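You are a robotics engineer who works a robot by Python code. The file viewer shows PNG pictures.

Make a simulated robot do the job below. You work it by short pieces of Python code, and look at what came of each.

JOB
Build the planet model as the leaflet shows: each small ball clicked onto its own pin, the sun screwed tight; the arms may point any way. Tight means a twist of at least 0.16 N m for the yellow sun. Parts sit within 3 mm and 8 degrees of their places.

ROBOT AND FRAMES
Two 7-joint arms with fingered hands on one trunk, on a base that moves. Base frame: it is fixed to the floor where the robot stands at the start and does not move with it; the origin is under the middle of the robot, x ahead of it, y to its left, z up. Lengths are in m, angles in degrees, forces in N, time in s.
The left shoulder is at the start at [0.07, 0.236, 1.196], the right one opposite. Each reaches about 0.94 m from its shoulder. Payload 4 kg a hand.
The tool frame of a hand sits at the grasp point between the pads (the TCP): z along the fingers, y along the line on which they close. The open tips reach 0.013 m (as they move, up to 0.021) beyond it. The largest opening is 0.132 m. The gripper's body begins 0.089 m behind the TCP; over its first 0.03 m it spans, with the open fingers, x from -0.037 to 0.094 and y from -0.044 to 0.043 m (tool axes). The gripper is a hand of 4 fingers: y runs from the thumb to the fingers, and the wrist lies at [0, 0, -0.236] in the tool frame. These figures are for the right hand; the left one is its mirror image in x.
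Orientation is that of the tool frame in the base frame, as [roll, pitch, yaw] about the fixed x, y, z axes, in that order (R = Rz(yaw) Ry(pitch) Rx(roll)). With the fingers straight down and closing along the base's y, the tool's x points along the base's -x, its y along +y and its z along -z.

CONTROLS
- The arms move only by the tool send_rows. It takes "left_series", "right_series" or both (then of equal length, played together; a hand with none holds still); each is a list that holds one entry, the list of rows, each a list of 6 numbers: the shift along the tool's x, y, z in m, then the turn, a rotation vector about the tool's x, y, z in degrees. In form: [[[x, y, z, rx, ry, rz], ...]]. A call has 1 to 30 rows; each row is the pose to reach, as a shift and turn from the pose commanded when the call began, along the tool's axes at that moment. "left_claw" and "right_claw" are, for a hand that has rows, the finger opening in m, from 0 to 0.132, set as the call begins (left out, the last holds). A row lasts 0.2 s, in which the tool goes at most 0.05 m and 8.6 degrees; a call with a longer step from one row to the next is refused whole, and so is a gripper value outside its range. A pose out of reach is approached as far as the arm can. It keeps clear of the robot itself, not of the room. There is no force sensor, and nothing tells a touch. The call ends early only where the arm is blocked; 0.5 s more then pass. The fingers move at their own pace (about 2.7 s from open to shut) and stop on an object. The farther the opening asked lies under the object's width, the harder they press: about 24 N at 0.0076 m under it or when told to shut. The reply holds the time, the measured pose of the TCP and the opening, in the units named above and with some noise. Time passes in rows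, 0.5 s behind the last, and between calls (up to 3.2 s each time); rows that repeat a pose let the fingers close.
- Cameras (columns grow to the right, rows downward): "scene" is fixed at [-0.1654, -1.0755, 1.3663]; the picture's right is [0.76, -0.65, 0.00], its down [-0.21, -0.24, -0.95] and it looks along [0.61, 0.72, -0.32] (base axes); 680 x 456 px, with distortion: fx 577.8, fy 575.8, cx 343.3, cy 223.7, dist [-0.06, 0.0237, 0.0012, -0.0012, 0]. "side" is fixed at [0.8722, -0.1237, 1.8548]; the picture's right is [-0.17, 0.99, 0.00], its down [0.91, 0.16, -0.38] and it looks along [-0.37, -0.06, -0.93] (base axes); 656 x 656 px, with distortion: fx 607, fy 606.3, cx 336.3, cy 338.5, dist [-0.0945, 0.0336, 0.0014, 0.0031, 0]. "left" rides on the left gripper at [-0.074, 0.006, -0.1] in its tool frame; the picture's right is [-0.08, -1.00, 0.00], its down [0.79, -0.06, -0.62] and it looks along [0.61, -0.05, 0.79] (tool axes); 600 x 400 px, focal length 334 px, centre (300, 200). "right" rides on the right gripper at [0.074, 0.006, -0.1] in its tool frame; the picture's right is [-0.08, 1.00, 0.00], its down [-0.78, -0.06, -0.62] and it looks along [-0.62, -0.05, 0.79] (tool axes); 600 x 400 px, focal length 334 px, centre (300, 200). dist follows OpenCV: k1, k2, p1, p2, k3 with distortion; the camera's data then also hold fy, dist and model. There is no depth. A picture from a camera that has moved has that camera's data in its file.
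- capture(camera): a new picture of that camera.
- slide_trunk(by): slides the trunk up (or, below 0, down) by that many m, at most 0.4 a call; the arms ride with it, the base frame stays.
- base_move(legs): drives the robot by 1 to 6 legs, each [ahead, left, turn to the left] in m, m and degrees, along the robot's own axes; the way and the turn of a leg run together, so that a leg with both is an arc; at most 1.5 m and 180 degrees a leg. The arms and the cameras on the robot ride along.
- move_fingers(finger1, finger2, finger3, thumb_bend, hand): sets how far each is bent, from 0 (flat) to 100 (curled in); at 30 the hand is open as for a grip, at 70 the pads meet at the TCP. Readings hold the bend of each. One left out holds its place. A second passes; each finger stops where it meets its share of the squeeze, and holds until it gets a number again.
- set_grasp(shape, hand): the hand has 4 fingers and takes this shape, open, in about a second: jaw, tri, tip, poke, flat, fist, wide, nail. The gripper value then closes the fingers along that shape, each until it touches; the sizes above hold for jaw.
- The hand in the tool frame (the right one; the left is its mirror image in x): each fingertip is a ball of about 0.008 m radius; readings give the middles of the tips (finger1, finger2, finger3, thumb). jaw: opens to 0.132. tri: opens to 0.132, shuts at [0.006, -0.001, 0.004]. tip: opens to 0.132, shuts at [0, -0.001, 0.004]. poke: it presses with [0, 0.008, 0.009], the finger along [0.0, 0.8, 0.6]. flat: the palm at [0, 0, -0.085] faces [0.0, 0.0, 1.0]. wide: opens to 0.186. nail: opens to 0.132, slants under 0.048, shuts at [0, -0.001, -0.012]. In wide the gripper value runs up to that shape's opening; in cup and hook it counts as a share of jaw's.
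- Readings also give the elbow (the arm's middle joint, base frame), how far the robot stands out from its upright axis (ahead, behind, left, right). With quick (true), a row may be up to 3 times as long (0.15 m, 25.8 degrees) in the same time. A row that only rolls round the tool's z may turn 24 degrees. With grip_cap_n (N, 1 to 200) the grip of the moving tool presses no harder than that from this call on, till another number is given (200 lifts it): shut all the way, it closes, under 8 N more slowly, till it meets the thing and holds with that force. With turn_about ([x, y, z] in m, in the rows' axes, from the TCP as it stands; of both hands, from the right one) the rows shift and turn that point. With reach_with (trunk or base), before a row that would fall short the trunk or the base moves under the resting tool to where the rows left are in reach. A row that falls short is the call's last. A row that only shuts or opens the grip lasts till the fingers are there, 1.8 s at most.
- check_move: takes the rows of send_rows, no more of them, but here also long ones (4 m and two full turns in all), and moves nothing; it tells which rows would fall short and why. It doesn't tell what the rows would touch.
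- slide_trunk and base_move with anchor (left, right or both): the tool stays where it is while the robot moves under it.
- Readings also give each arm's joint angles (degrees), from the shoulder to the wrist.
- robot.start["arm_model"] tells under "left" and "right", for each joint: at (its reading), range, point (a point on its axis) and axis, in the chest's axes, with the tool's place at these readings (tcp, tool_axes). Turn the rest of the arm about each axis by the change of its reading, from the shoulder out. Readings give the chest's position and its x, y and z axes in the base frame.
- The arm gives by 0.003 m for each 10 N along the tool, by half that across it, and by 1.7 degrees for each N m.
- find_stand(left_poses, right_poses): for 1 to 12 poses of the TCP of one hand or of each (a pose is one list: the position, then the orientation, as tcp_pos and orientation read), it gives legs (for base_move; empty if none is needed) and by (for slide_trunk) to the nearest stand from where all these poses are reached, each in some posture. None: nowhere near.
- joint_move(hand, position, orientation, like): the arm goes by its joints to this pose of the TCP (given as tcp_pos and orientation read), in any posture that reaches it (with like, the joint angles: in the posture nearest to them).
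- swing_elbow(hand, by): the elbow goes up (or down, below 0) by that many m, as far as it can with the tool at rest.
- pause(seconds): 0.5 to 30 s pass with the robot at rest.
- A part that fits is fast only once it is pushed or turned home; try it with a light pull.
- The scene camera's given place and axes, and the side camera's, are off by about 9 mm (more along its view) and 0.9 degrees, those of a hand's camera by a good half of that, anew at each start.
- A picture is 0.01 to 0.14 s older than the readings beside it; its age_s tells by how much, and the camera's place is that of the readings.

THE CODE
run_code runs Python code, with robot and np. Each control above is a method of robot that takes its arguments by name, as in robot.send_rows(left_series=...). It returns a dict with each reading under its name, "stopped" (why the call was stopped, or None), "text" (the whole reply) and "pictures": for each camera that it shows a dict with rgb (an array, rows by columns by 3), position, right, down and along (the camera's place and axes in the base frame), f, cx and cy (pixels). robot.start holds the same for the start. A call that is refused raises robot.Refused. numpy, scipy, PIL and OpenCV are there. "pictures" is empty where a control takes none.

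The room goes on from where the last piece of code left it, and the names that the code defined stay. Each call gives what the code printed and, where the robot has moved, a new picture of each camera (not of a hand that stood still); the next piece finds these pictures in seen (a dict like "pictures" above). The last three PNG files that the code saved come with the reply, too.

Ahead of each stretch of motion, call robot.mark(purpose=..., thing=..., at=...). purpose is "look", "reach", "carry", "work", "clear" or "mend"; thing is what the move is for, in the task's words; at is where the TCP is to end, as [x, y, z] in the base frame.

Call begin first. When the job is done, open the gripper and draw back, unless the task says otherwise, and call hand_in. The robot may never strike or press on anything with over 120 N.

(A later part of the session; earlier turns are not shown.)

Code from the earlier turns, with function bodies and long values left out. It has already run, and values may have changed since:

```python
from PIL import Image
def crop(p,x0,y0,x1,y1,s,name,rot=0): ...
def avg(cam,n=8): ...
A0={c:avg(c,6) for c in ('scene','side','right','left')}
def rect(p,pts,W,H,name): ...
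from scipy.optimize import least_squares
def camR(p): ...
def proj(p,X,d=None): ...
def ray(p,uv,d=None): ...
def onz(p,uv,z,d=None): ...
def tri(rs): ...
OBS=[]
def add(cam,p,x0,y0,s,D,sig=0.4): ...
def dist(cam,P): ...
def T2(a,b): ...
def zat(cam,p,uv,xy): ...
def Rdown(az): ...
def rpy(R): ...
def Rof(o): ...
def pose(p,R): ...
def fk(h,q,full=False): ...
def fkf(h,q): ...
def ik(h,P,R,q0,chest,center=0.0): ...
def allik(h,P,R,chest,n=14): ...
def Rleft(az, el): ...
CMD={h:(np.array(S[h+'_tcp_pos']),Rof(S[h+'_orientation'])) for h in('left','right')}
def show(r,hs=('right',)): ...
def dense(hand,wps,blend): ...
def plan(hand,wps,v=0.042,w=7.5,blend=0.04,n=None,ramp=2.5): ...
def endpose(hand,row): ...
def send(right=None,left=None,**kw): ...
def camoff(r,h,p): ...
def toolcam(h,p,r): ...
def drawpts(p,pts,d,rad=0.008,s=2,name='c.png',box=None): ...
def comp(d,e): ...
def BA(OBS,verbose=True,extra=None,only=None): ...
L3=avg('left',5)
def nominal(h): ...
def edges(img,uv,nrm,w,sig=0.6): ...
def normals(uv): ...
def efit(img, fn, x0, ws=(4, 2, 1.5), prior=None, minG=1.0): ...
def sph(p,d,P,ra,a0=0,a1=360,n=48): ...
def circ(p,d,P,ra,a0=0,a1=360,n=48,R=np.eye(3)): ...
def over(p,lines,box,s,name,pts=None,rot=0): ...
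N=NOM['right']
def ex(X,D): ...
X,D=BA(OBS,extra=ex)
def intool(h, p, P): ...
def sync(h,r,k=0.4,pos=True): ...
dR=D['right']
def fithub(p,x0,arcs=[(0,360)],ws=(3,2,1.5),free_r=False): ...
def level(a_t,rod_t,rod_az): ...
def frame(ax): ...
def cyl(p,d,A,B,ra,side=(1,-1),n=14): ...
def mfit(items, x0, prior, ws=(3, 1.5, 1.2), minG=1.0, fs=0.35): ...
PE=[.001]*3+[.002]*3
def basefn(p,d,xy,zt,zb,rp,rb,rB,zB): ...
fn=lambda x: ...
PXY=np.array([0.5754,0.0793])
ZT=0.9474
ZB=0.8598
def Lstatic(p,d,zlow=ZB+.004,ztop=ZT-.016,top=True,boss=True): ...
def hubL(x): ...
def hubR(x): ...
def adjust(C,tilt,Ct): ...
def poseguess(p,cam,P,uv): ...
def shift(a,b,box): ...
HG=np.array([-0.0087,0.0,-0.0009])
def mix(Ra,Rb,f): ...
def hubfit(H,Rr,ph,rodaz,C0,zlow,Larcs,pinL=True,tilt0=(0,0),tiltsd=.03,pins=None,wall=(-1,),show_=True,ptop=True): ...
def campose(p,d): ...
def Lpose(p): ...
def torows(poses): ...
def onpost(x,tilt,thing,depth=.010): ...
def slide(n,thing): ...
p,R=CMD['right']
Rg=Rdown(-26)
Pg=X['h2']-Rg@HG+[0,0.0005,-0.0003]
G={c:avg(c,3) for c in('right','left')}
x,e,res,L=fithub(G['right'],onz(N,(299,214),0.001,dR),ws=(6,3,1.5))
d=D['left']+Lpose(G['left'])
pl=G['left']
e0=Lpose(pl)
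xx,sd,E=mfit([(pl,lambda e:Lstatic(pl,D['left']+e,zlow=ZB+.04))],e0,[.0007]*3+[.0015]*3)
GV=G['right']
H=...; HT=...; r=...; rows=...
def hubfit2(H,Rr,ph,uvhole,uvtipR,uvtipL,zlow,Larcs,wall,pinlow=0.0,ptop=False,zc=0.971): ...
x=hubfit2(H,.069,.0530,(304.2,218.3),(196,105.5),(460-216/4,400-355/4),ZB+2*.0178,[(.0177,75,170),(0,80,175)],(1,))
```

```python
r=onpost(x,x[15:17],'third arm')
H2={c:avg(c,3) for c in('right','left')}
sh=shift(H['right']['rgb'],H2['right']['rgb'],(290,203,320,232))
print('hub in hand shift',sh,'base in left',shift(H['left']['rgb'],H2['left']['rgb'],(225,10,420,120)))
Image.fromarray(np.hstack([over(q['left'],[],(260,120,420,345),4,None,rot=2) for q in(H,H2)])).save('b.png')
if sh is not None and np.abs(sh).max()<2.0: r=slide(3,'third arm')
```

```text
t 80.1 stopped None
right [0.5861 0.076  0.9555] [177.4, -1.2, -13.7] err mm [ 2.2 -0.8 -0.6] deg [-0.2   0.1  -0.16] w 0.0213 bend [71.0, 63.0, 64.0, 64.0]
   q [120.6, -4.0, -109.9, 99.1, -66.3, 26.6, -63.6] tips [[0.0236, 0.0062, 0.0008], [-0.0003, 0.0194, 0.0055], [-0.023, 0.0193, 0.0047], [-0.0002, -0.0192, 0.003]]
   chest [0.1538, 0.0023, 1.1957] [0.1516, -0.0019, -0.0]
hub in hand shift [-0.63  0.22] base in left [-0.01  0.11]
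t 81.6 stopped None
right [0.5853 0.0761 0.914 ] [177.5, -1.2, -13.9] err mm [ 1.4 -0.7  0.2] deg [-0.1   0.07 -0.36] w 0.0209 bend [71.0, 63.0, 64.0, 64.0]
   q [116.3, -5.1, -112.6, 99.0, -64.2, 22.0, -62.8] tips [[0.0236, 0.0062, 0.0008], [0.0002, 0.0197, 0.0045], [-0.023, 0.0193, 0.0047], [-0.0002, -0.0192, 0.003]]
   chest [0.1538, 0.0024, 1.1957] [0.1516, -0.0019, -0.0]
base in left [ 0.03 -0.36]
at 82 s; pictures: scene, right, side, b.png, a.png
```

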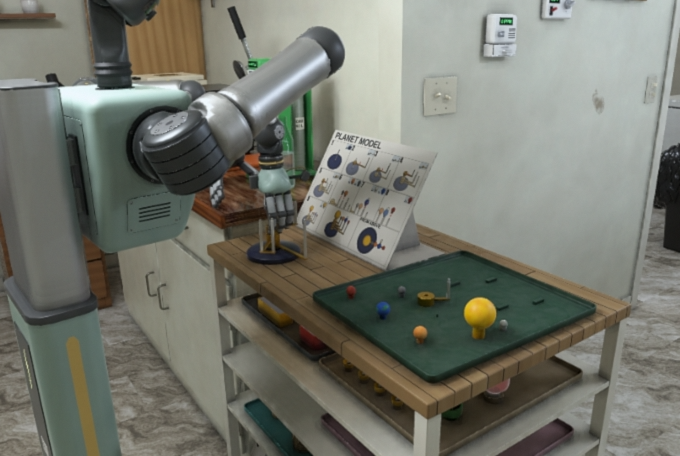

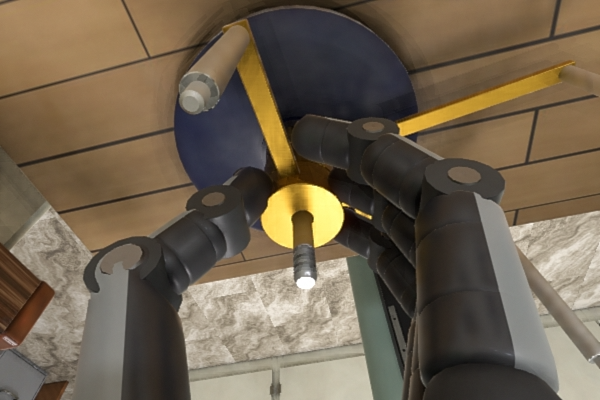

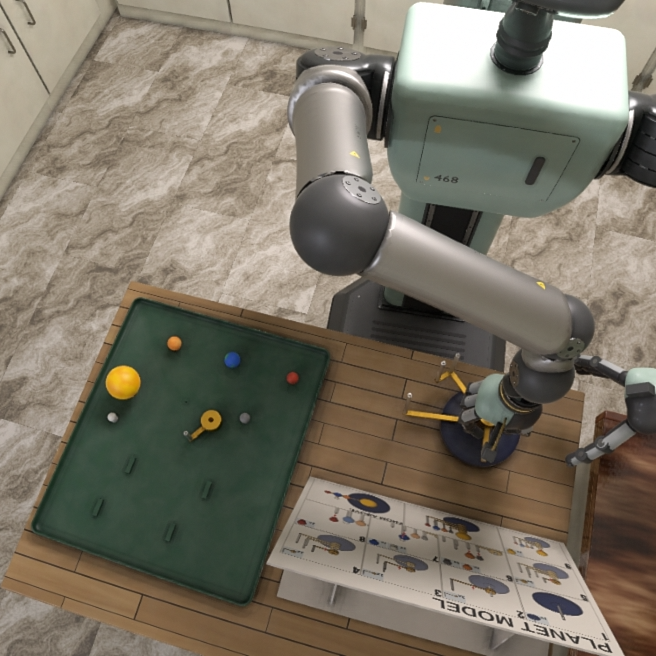

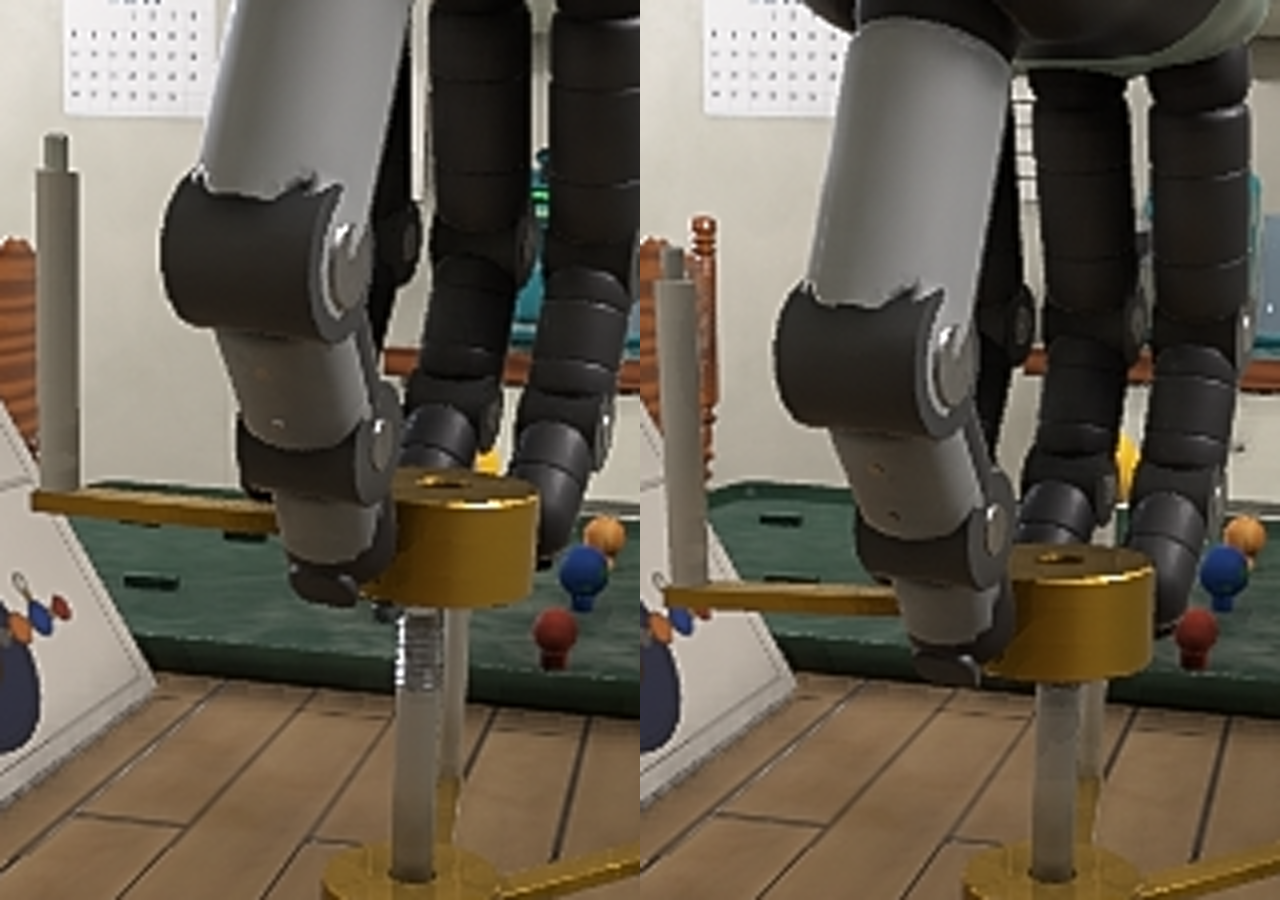

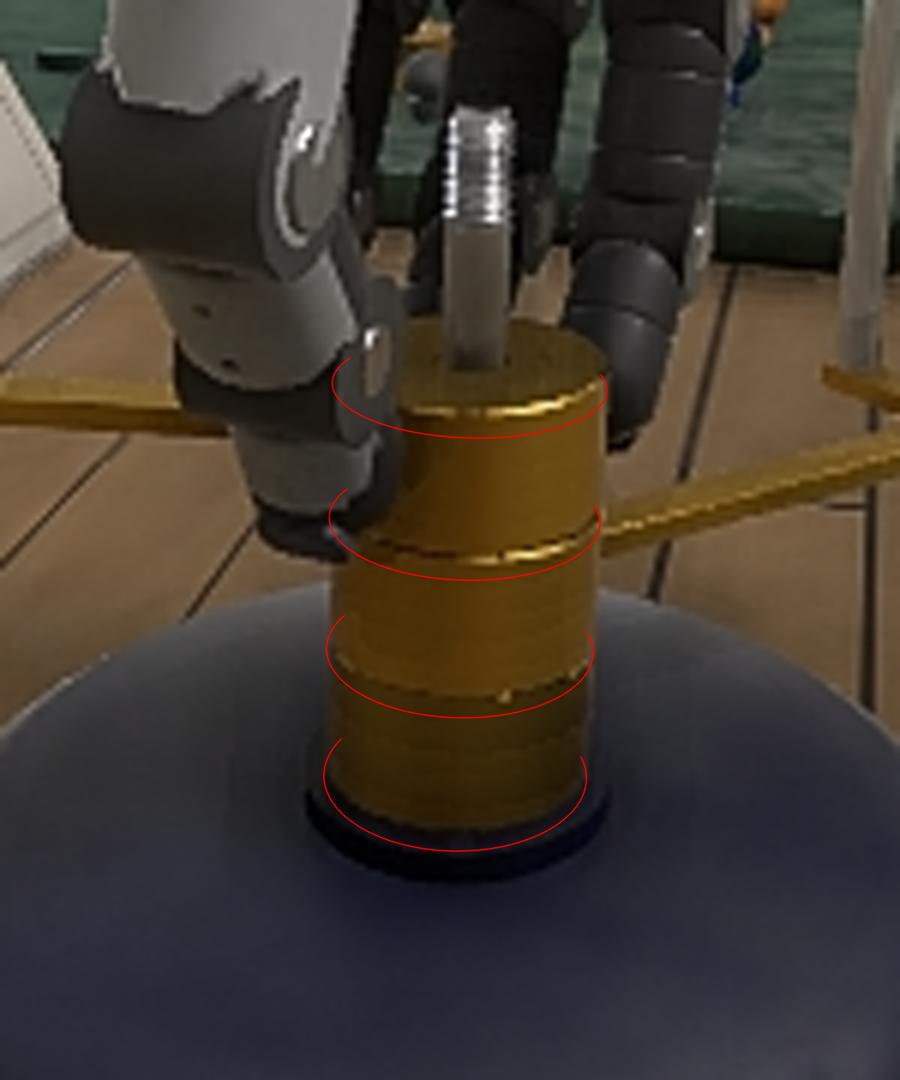

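```python
LREF=campose(L3,D['left']+L3['e'])
peg=tri([ray(A0['side'],(20+664/4,285+467/4),D['side']),ray(A0['scene'],(310+636/5,220+475/5),D['scene']),ray(A0['right'],(255+560/5,70+427/5),D['right'])])
Rg=Rdown(-51); Pg=X['h1']-Rg@HG+[-0.0005,0.0008,-0.0003]
print('peg',peg,'in tool',Rg.T@(peg-Pg))
p,R=CMD['right']
robot.mark(purpose='clear',thing='third arm',at=(p+[0,0,.10]).tolist())
r=send([[0.]*6],right_claw=0.047)
rows=plan('right',[(p+[0,0,.10],R),(np.array([0.61,-0.12,1.015]),mix(R,Rg,.5)),(Pg+[0,0.005,.1],Rg),(Pg+[0,0,.04],Rg),(Pg,Rg)],v=0.044,w=8,blend=[.03,.08,.05,.02],ramp=3)
print(len(rows),robot.check_move(right_series=[rows])['text'])
robot.mark(purpose='reach',thing='shortest arm',at=Pg.tolist())
r=send(rows)
G={c:avg(c,3) for c in('right','left')}
x,e,res,L=fithub(G['right'],onz(N,(300,215),0.001,dR),ws=(6,3,1.5)); print(x,res,proj(N,x,dR))
over(G['right'],L,(170,0,450,280),4,'a.png')
crop(G['left'],205,20,445,260,5,'b.png',2)
```

```text
peg [ 0.6174 -0.4228  0.8474] in tool [0.0175 0.0558 0.0136]
t 82.9 stopped None
right [0.5856 0.0756 0.9135] [177.4, -1.2, -13.8] err mm [ 1.7 -1.2 -0.3] deg [-0.2   0.1  -0.26] w 0.0467 bend [57.0, 56.0, 56.0, 55.0]
   q [116.3, -5.2, -112.6, 98.9, -64.3, 22.0, -63.0] tips [[0.0231, 0.0293, 0.0053], [0.0006, 0.0311, 0.0067], [-0.0229, 0.0319, 0.0044], [-0.0002, -0.0333, 0.0036]]
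   chest [0.1537, 0.0019, 1.1957] [0.1516, -0.002, -0.0]
18 every row is in reach
right fingertips at the last pose, as now bent (base frame): [[0.643, -0.411, 0.856], [0.627, -0.394, 0.855], [0.611, -0.377, 0.856], [0.677, -0.354, 0.858]]
t 86.9 stopped None
right [ 0.6489 -0.376   0.8599] [179.9, -0.1, -51.1] err mm [-0.8 -1.9 -1.2] deg [-0.14  0.01 -0.1 ] w 0.0475 bend [56.0, 56.0, 56.0, 55.0]
   q [116.2, 57.2, -130.4, 104.5, -69.3, 8.8, -85.0] tips [[0.0224, 0.0313, 0.004], [-0.0007, 0.0315, 0.0056], [-0.0229, 0.0319, 0.0044], [-0.0002, -0.0333, 0.0036]]
   chest [0.1538, -0.0011, 1.1945] [0.1516, -0.0019, -0.0]
[-0.0102 -0.0014  0.0005] 0.39052517584229585 [[296.5862 213.3153]]
at 87 s; pictures: scene, right, side, a.png, b.png
```

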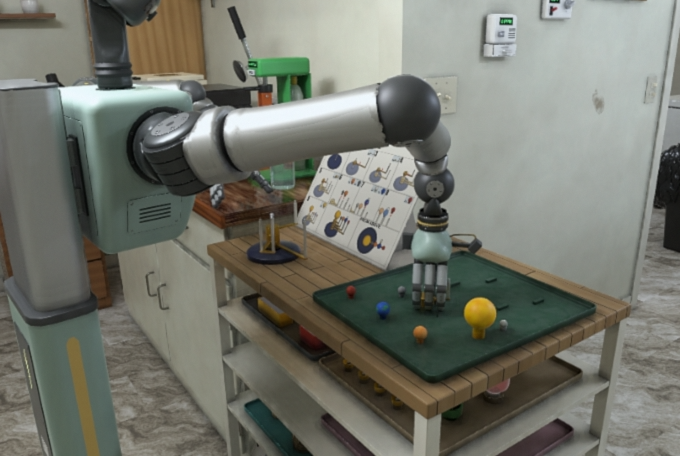

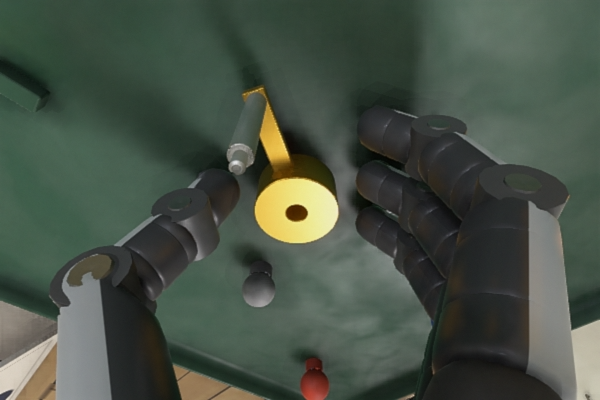

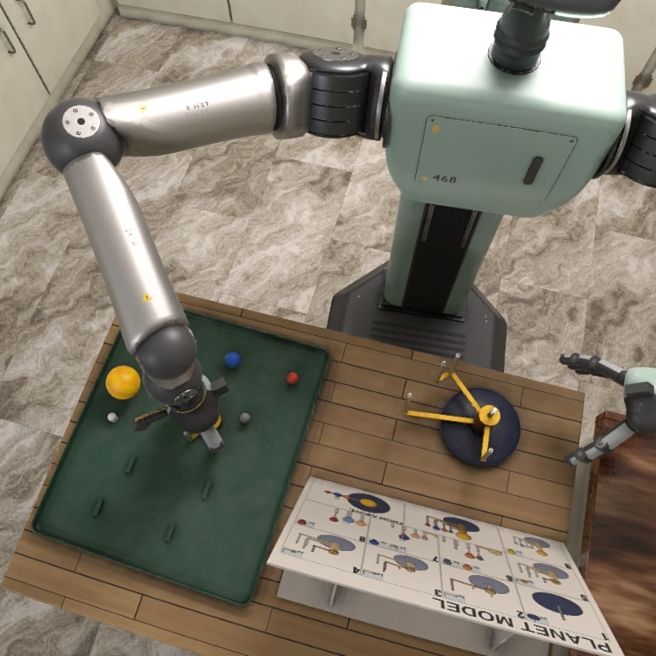

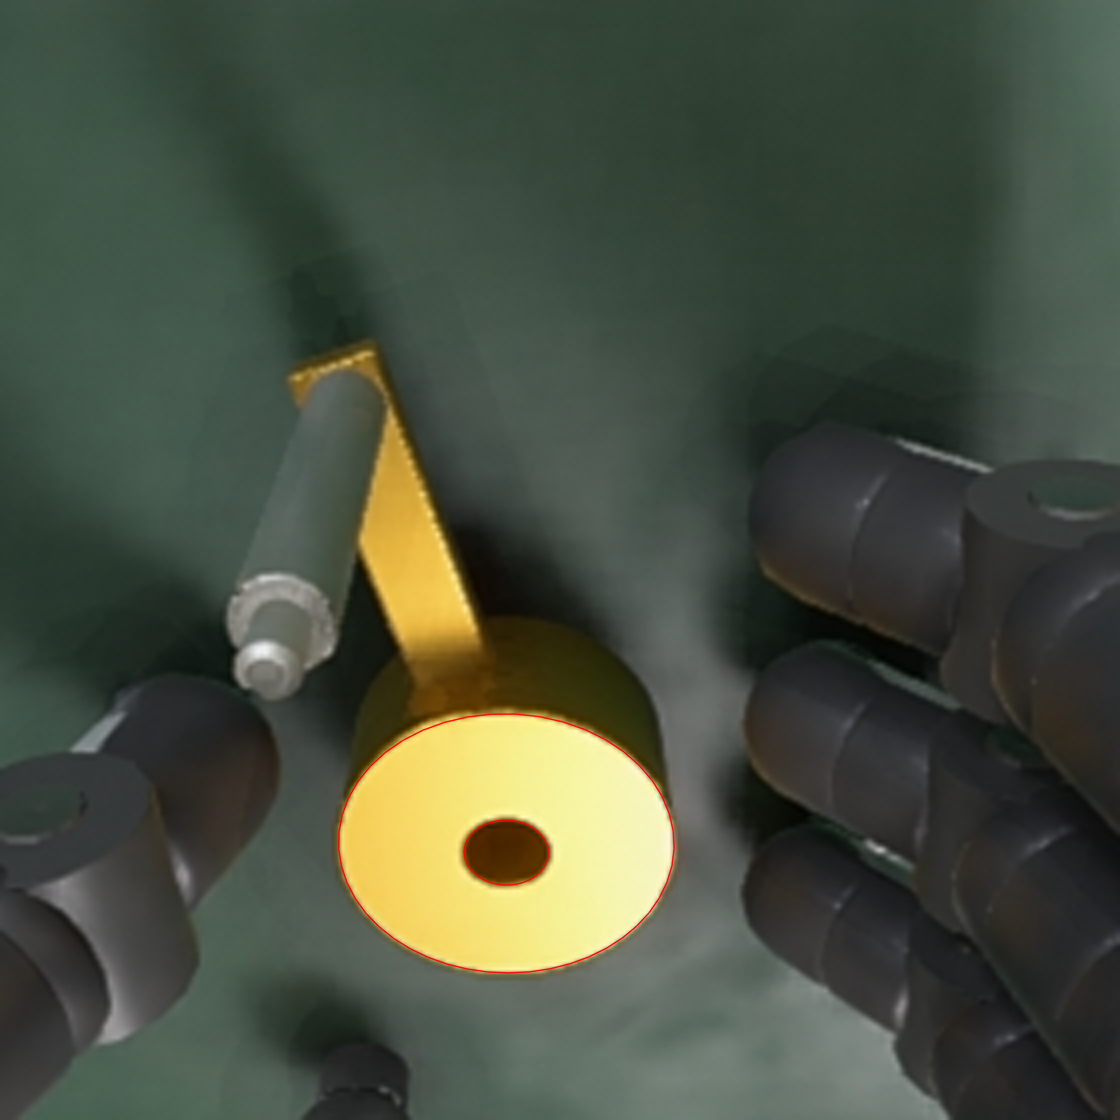

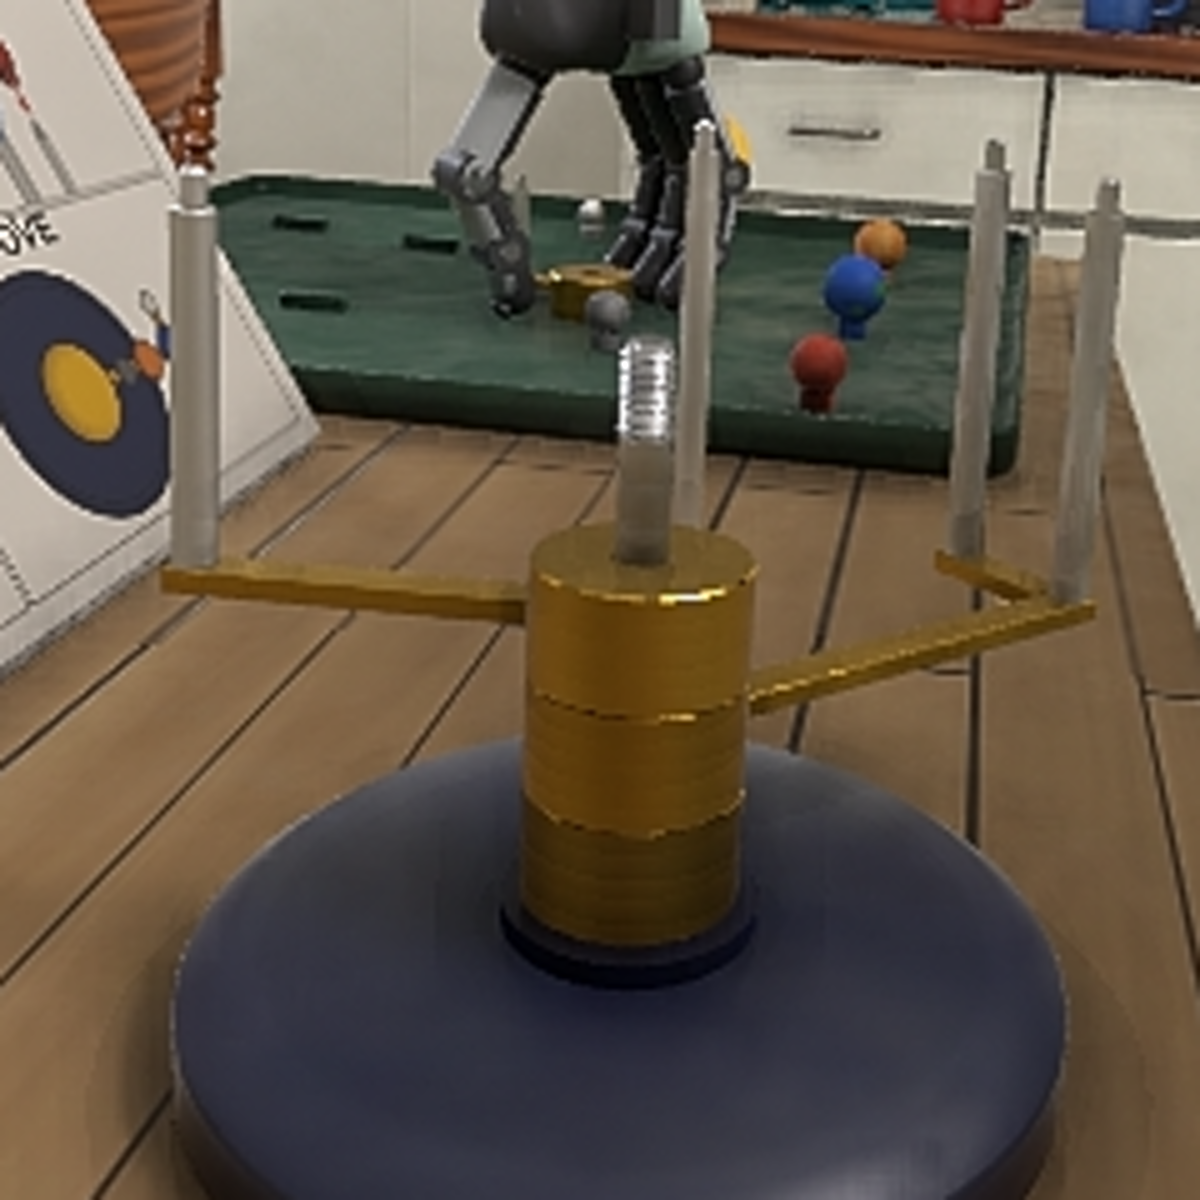

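```python
GM=G['right']; GML=G['left']; OBS.append(('right',GM,'h1',proj(N,x,dR)[0],0.3))
r=send([[0.]*6]*6,right_claw=0.012)
if r['right_fingertips'][0][2]<0.003:
    p0,R0=CMD['right']
    Rp=level([0.012,0.045,-1],[0.97,-0.233,0],-40); BIAS=np.array([-0.0025,-0.0035,0.0015])
    Ph=np.r_[PXY,ZT+0.0178+0.008]-Rp@HT+BIAS
    rows=plan('right',[(p0+[0,0,.04],R0),(np.array([0.635,-0.28,1.0]),R0),(np.array([0.61,-0.1,1.015]),mix(R0,Rp,.7)),(Ph+[0,-0.003,0.045],Rp),(Ph,Rp)],v=0.04,blend=[.03,.08,.08,.035],ramp=3.5)
    print(len(rows),robot.check_move(right_series=[rows])['text'])
    robot.mark(purpose='carry',thing='shortest arm',at=Ph.tolist())
    r=send(rows)
    H={c:avg(c,4) for c in('right','left')}
    crop(H['left'],220,60,460,400,4,'a.png',2)
    crop(H['right'],130,0,420,290,4,'b.png')
```

```text
t 89.5 stopped None
right [ 0.6491 -0.3757  0.8598] [179.8, -0.1, -51.1] err mm [-0.6 -1.6 -1.3] deg [-0.2   0.09 -0.1 ] w 0.0257 bend [71.0, 61.0, 63.0, 62.0]
   q [116.2, 57.2, -130.4, 104.5, -69.2, 8.8, -84.9] tips [[0.0232, 0.0089, 0.0015], [0.0001, 0.0227, 0.0046], [-0.0226, 0.019, 0.0048], [0.0011, -0.0196, 0.0017]]
   chest [0.1539, -0.0012, 1.1945] [0.1516, -0.0019, -0.0]
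18 every row is in reach
right fingertips at the last pose, as now bent (base frame): [[0.59, 0.047, 0.972], [0.565, 0.057, 0.968], [0.554, 0.078, 0.967], [0.598, 0.082, 0.969]]
t 94.1 stopped None
right [0.5822 0.071  0.9707] [177.2, -0.7, -53.5] err mm [ 1.4  0.2 -2.1] deg [-0.14  0.17 -0.01] w 0.0249 bend [71.0, 62.0, 64.0, 63.0]
   q [120.7, -1.8, -107.8, 98.8, -68.4, 29.4, -26.0] tips [[0.0232, 0.0089, 0.0015], [0.0001, 0.0227, 0.0046], [-0.0226, 0.019, 0.0048], [0.0011, -0.0196, 0.0017]]
   chest [0.1541, 0.0029, 1.1952] [0.1516, -0.0019, -0.0]
at 94 s; pictures: scene, right, side, a.png, b.png
```

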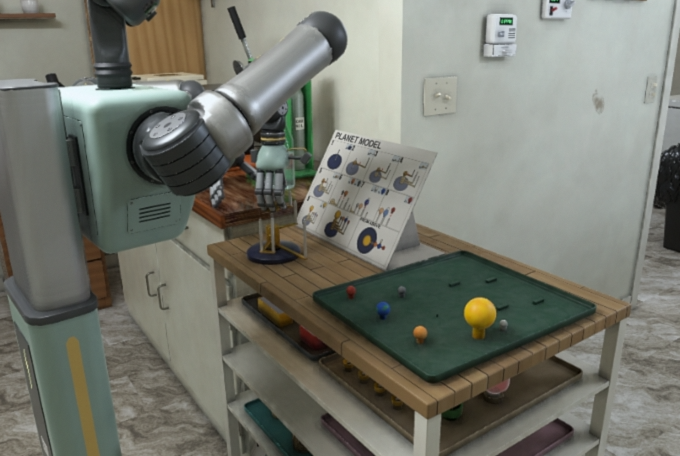

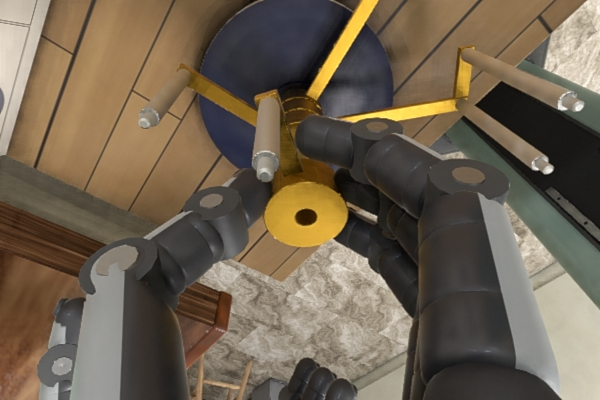

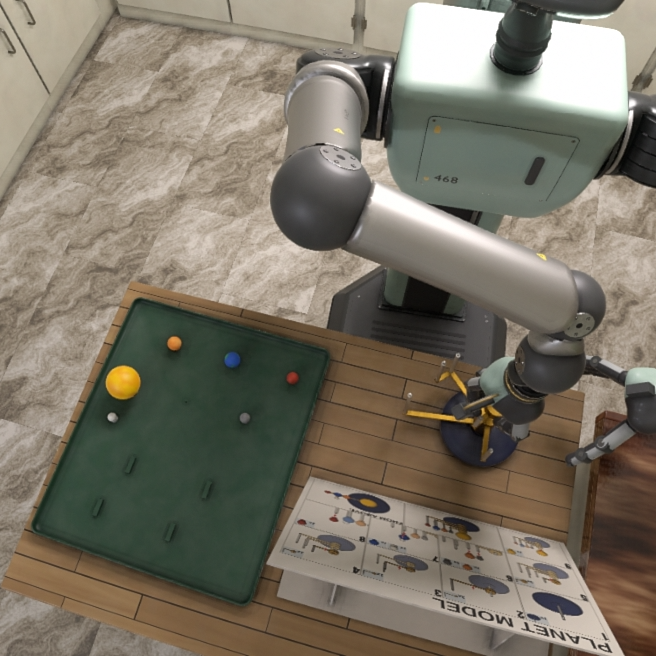

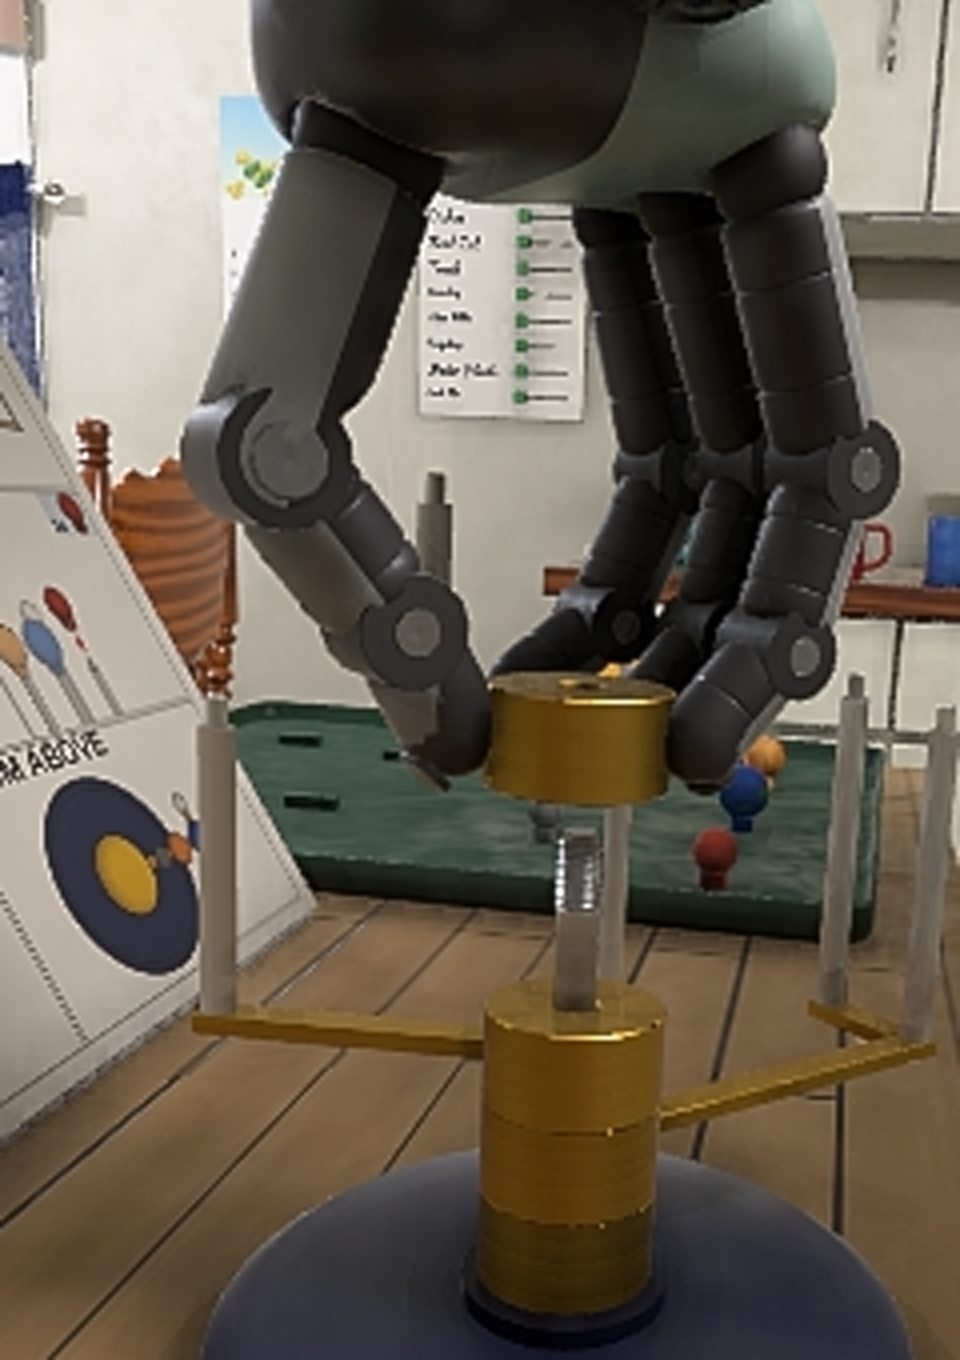

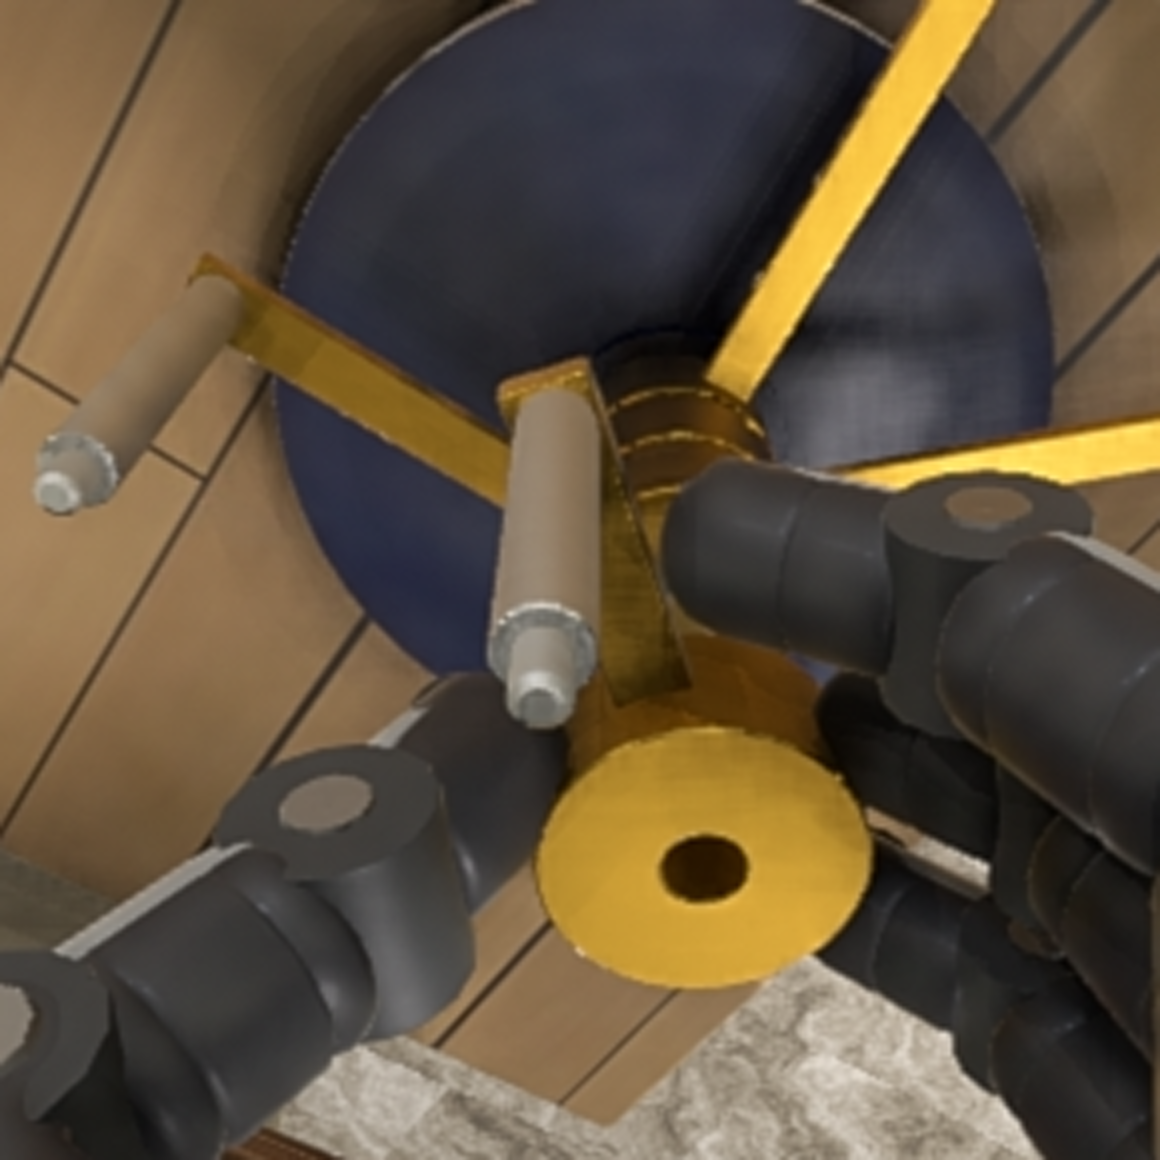

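```python
pL,pR=H['left'],H['right']; caz=-53.5
dL=D['left']+Lpose(pL); uvhole=(306.2,217.2); uvtipR=(265,176.7); uvtipL=(460-436/4,400-474/4)
C0=tri([ray(pR,uvhole,D['right']),ray(pL,(460-582/4,400-685/4),dL)]); T=tri([ray(pR,uvtipR,D['right']),ray(pL,uvtipL,dL)]); print(C0,T-C0)
def geo(x):
    C=x[12:15]; F=frame([x[15],x[16],1]); return C,F,F[:,2],C+F@np.array([x[18]*np.cos(x[17]),x[18]*np.sin(x[17]),0])
x0=np.r_[Lpose(pL),np.zeros(6),C0,0,0,np.arctan2(*(T-C0)[[1,0]]),.0455,.0348,ZB+3*.018]
pri=np.array([.0007]*3+[.0015]*3+PE+[.003]*3+[.05]*2+[.05,.0004,.0004,.002])
def f0(x):
    C,F,a,B=geo(x); return np.r_[(proj(pR,[C,B+a*x[19]],D['right']+x[6:12])-[uvhole,uvtipR]).ravel()/.5,(proj(pL,[C,B+a*x[19]],D['left']+x[:6])-[(460-582/4,400-685/4),uvtipL]).ravel()/.5,(x-x0)/pri]
x1=least_squares(f0,x0,x_scale=pri).x; x0[12:18]=x1[12:18]
def fL(x):
    d=D['left']+x[:6]; C,F,a,B=geo(x)
    L=cyl(pL,d,np.r_[PXY,x[20]+.003],np.r_[PXY,ZT-.016],.0039,n=6)+[circ(pL,d,np.r_[PXY,.853],.0643,a0,a1,10) for a0,a1 in((-180,-120),(-60,0))]+[circ(pL,d,np.r_[PXY,ZB],.0198,40,140,14),circ(pL,d,np.r_[PXY,ZT],.003,-130,-50,8)]
    L+=cyl(pL,d,np.r_[PXY,.866],np.r_[PXY,.898],.017,side=(-1,),n=10)+cyl(pL,d,np.r_[PXY,.894],np.r_[PXY,.911],.017,side=(1,),n=10)+[circ(pL,d,np.r_[PXY,x[20]],.0168,a0,a1,5) for a0,a1 in((-170,-130),(-60,-10))]
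    L+=cyl(pL,d,C-a*.016,C-a*.002,.017,n=8)+[circ(pL,d,C-a*.0177,.0169,15,165,20,F),circ(pL,d,C,.0169,15,165,20,F)]
    L+=cyl(pL,d,B+a*.02,B+a*(x[19]-.008),.0035,n=5)+[circ(pL,d,B+a*x[19],.0013,-150,-30,5,F)]
    return L
def fR(x):
    d=D['right']+x[6:12]; C,F,a,B=geo(x)
    return [circ(pR,d,C,.0169,caz-45,caz+45,12,F),circ(pR,d,C,.0169,caz+100,caz+290,30,F),circ(pR,d,C,.0043,0,360,20,F),circ(pR,d,np.r_[PXY,.8493],.0676,caz-75,caz+140,40),circ(pR,d,C-a*.0177,.0169,caz-45,caz-5,8,F),circ(pR,d,B+a*(x[19]-.006),.0035,caz-100,caz+100,16,F)]+cyl(pR,d,B-a*.002,B+a*(x[19]-.012),.0035,n=8)
x,sd,E=mfit([(pL,fL),(pR,fR)],x0,pri,ws=(5,3,1.5,1.2))
a=frame([x[15],x[16],1])[:,2]
print('hub',x[12:15],'top off mm',(x[12:14]-PXY)*1000,'bottom off',(x[12:14]-a[:2]*.0177-PXY)*1000,'gap',(x[14]-.0177-ZT)*1000,'sd',sd[12:15]*1000,'tilt',np.degrees(x[15:17]),np.degrees(sd[15:17]),'az',np.degrees(x[17]),x[18:],'eR',x[6:9]*1000,'eL',(x[:3]-x0[:3])*1000)
over(pL,fL(x),(250,50,400,300),5,'a.png',E[0],2); over(pR,fR(x),(170,0,410,260),4,'b.png',E[1])
```

```text
[0.5756 0.0785 0.974 ] [ 0.0326 -0.029   0.0353]
hub [0.5761 0.0779 0.9739] top off mm [ 0.6707 -1.4219] bottom off [ 1.0105 -1.8571] gap 8.755635986380739 sd [0.173  0.2844 0.2175] tilt [-1.1005  1.4093] [0.2157 0.2845] az -42.10470015081451 [0.0453 0.0349 0.9142] eR [-0.9121 -1.1743 -1.477 ] eL [-0.1288  0.4465 -0.5522]
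at 94 s; pictures: a.png, b.png
```

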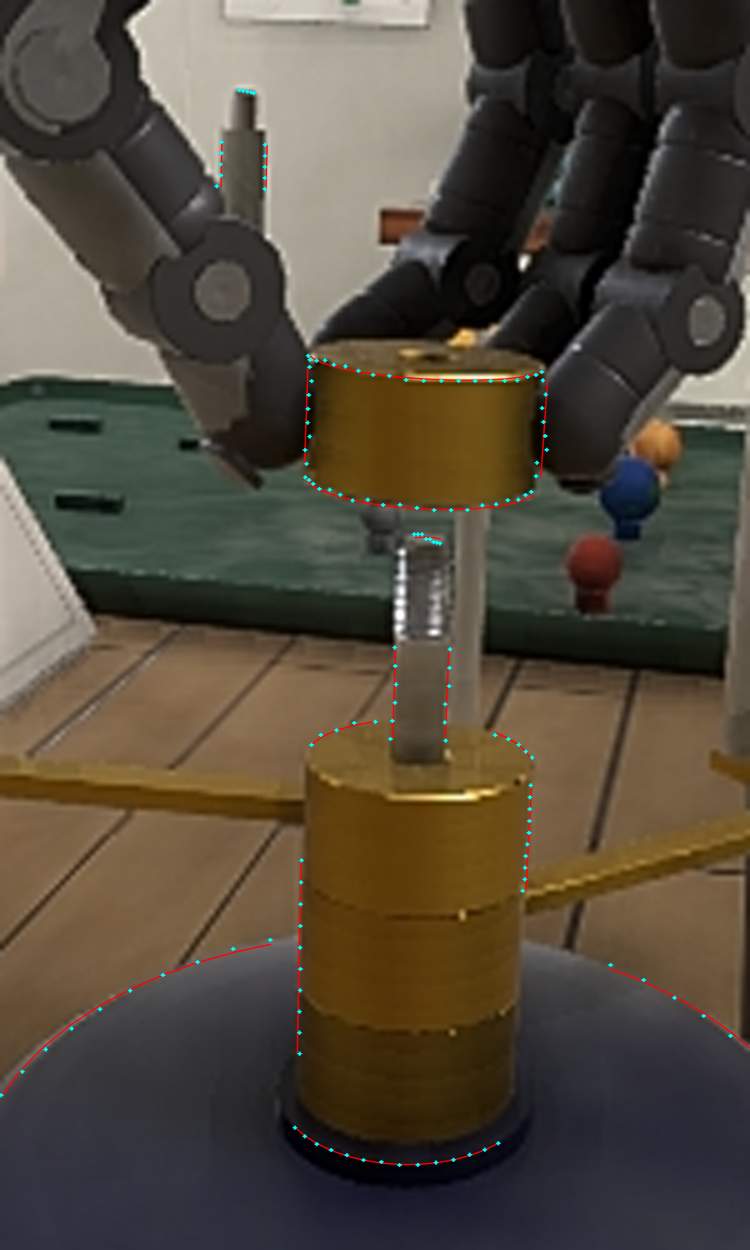

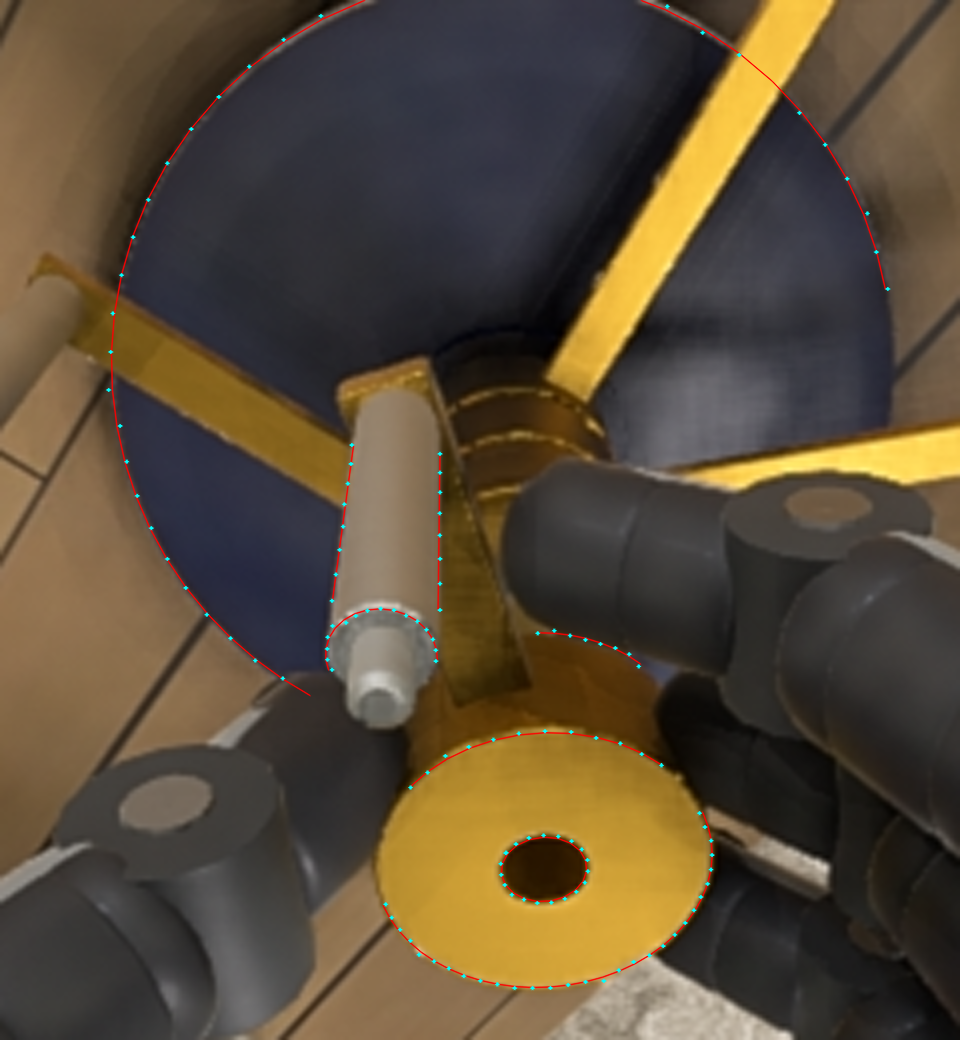

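```python
HMx=x.copy(); HM=H
r=onpost(x,x[15:17],'shortest arm')
H2={c:avg(c,3) for c in('right','left')}
sh=shift(H['right']['rgb'],H2['right']['rgb'],(290,203,320,232))
print('hub in hand shift',sh,'base in left',shift(H['left']['rgb'],H2['left']['rgb'],(225,10,420,120)))
if sh is not None and np.abs(sh).max()<2.0:
    p,R=CMD['right']; Pd=p+[0,0,(0.9322-.0004)-(ZT+.0177-.010)]
    robot.mark(purpose='carry',thing='shortest arm',at=Pd.tolist())
    r=send(plan('right',[(Pd,R)],v=.01,ramp=2))
H3={c:avg(c,3) for c in('right','left')}
Image.fromarray(np.hstack([over(q['left'],[],(260,60,400,285),5,None,rot=2) for q in(H2,H3)])).save('b.png')
```

```text
t 95.6 stopped None
right [0.5818 0.0724 0.9534] [177.2, 0.7, -53.5] err mm [ 1.7  0.1 -0.4] deg [-0.43 -0.1  -0.  ] w 0.0249 bend [71.0, 62.0, 64.0, 63.0]
   q [118.3, -1.5, -108.7, 98.9, -67.0, 27.7, -25.9] tips [[0.0232, 0.0089, 0.0015], [0.0001, 0.0227, 0.0046], [-0.0226, 0.019, 0.0048], [0.0011, -0.0196, 0.0017]]
   chest [0.1542, 0.003, 1.1952] [0.1516, -0.0019, -0.0]
hub in hand shift [-0.14  0.24] base in left [-0.07 -0.02]
t 97.0 stopped None
right [0.5819 0.0726 0.9308] [177.3, 0.6, -53.4] err mm [1.8 0.3 0.3] deg [-0.45 -0.24  0.09] w 0.0233 bend [71.0, 62.0, 64.0, 63.0]
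   q [115.9, -2.1, -110.1, 98.8, -65.8, 25.0, -25.7] tips [[0.0232, 0.0089, 0.0015], [-0.0004, 0.0208, 0.0057], [-0.0226, 0.019, 0.0048], [-0.0002, -0.0186, 0.0023]]
   chest [0.1542, 0.0016, 1.1953] [0.1516, -0.0019, -0.0]
at 97 s; pictures: scene, right, side, b.png
```

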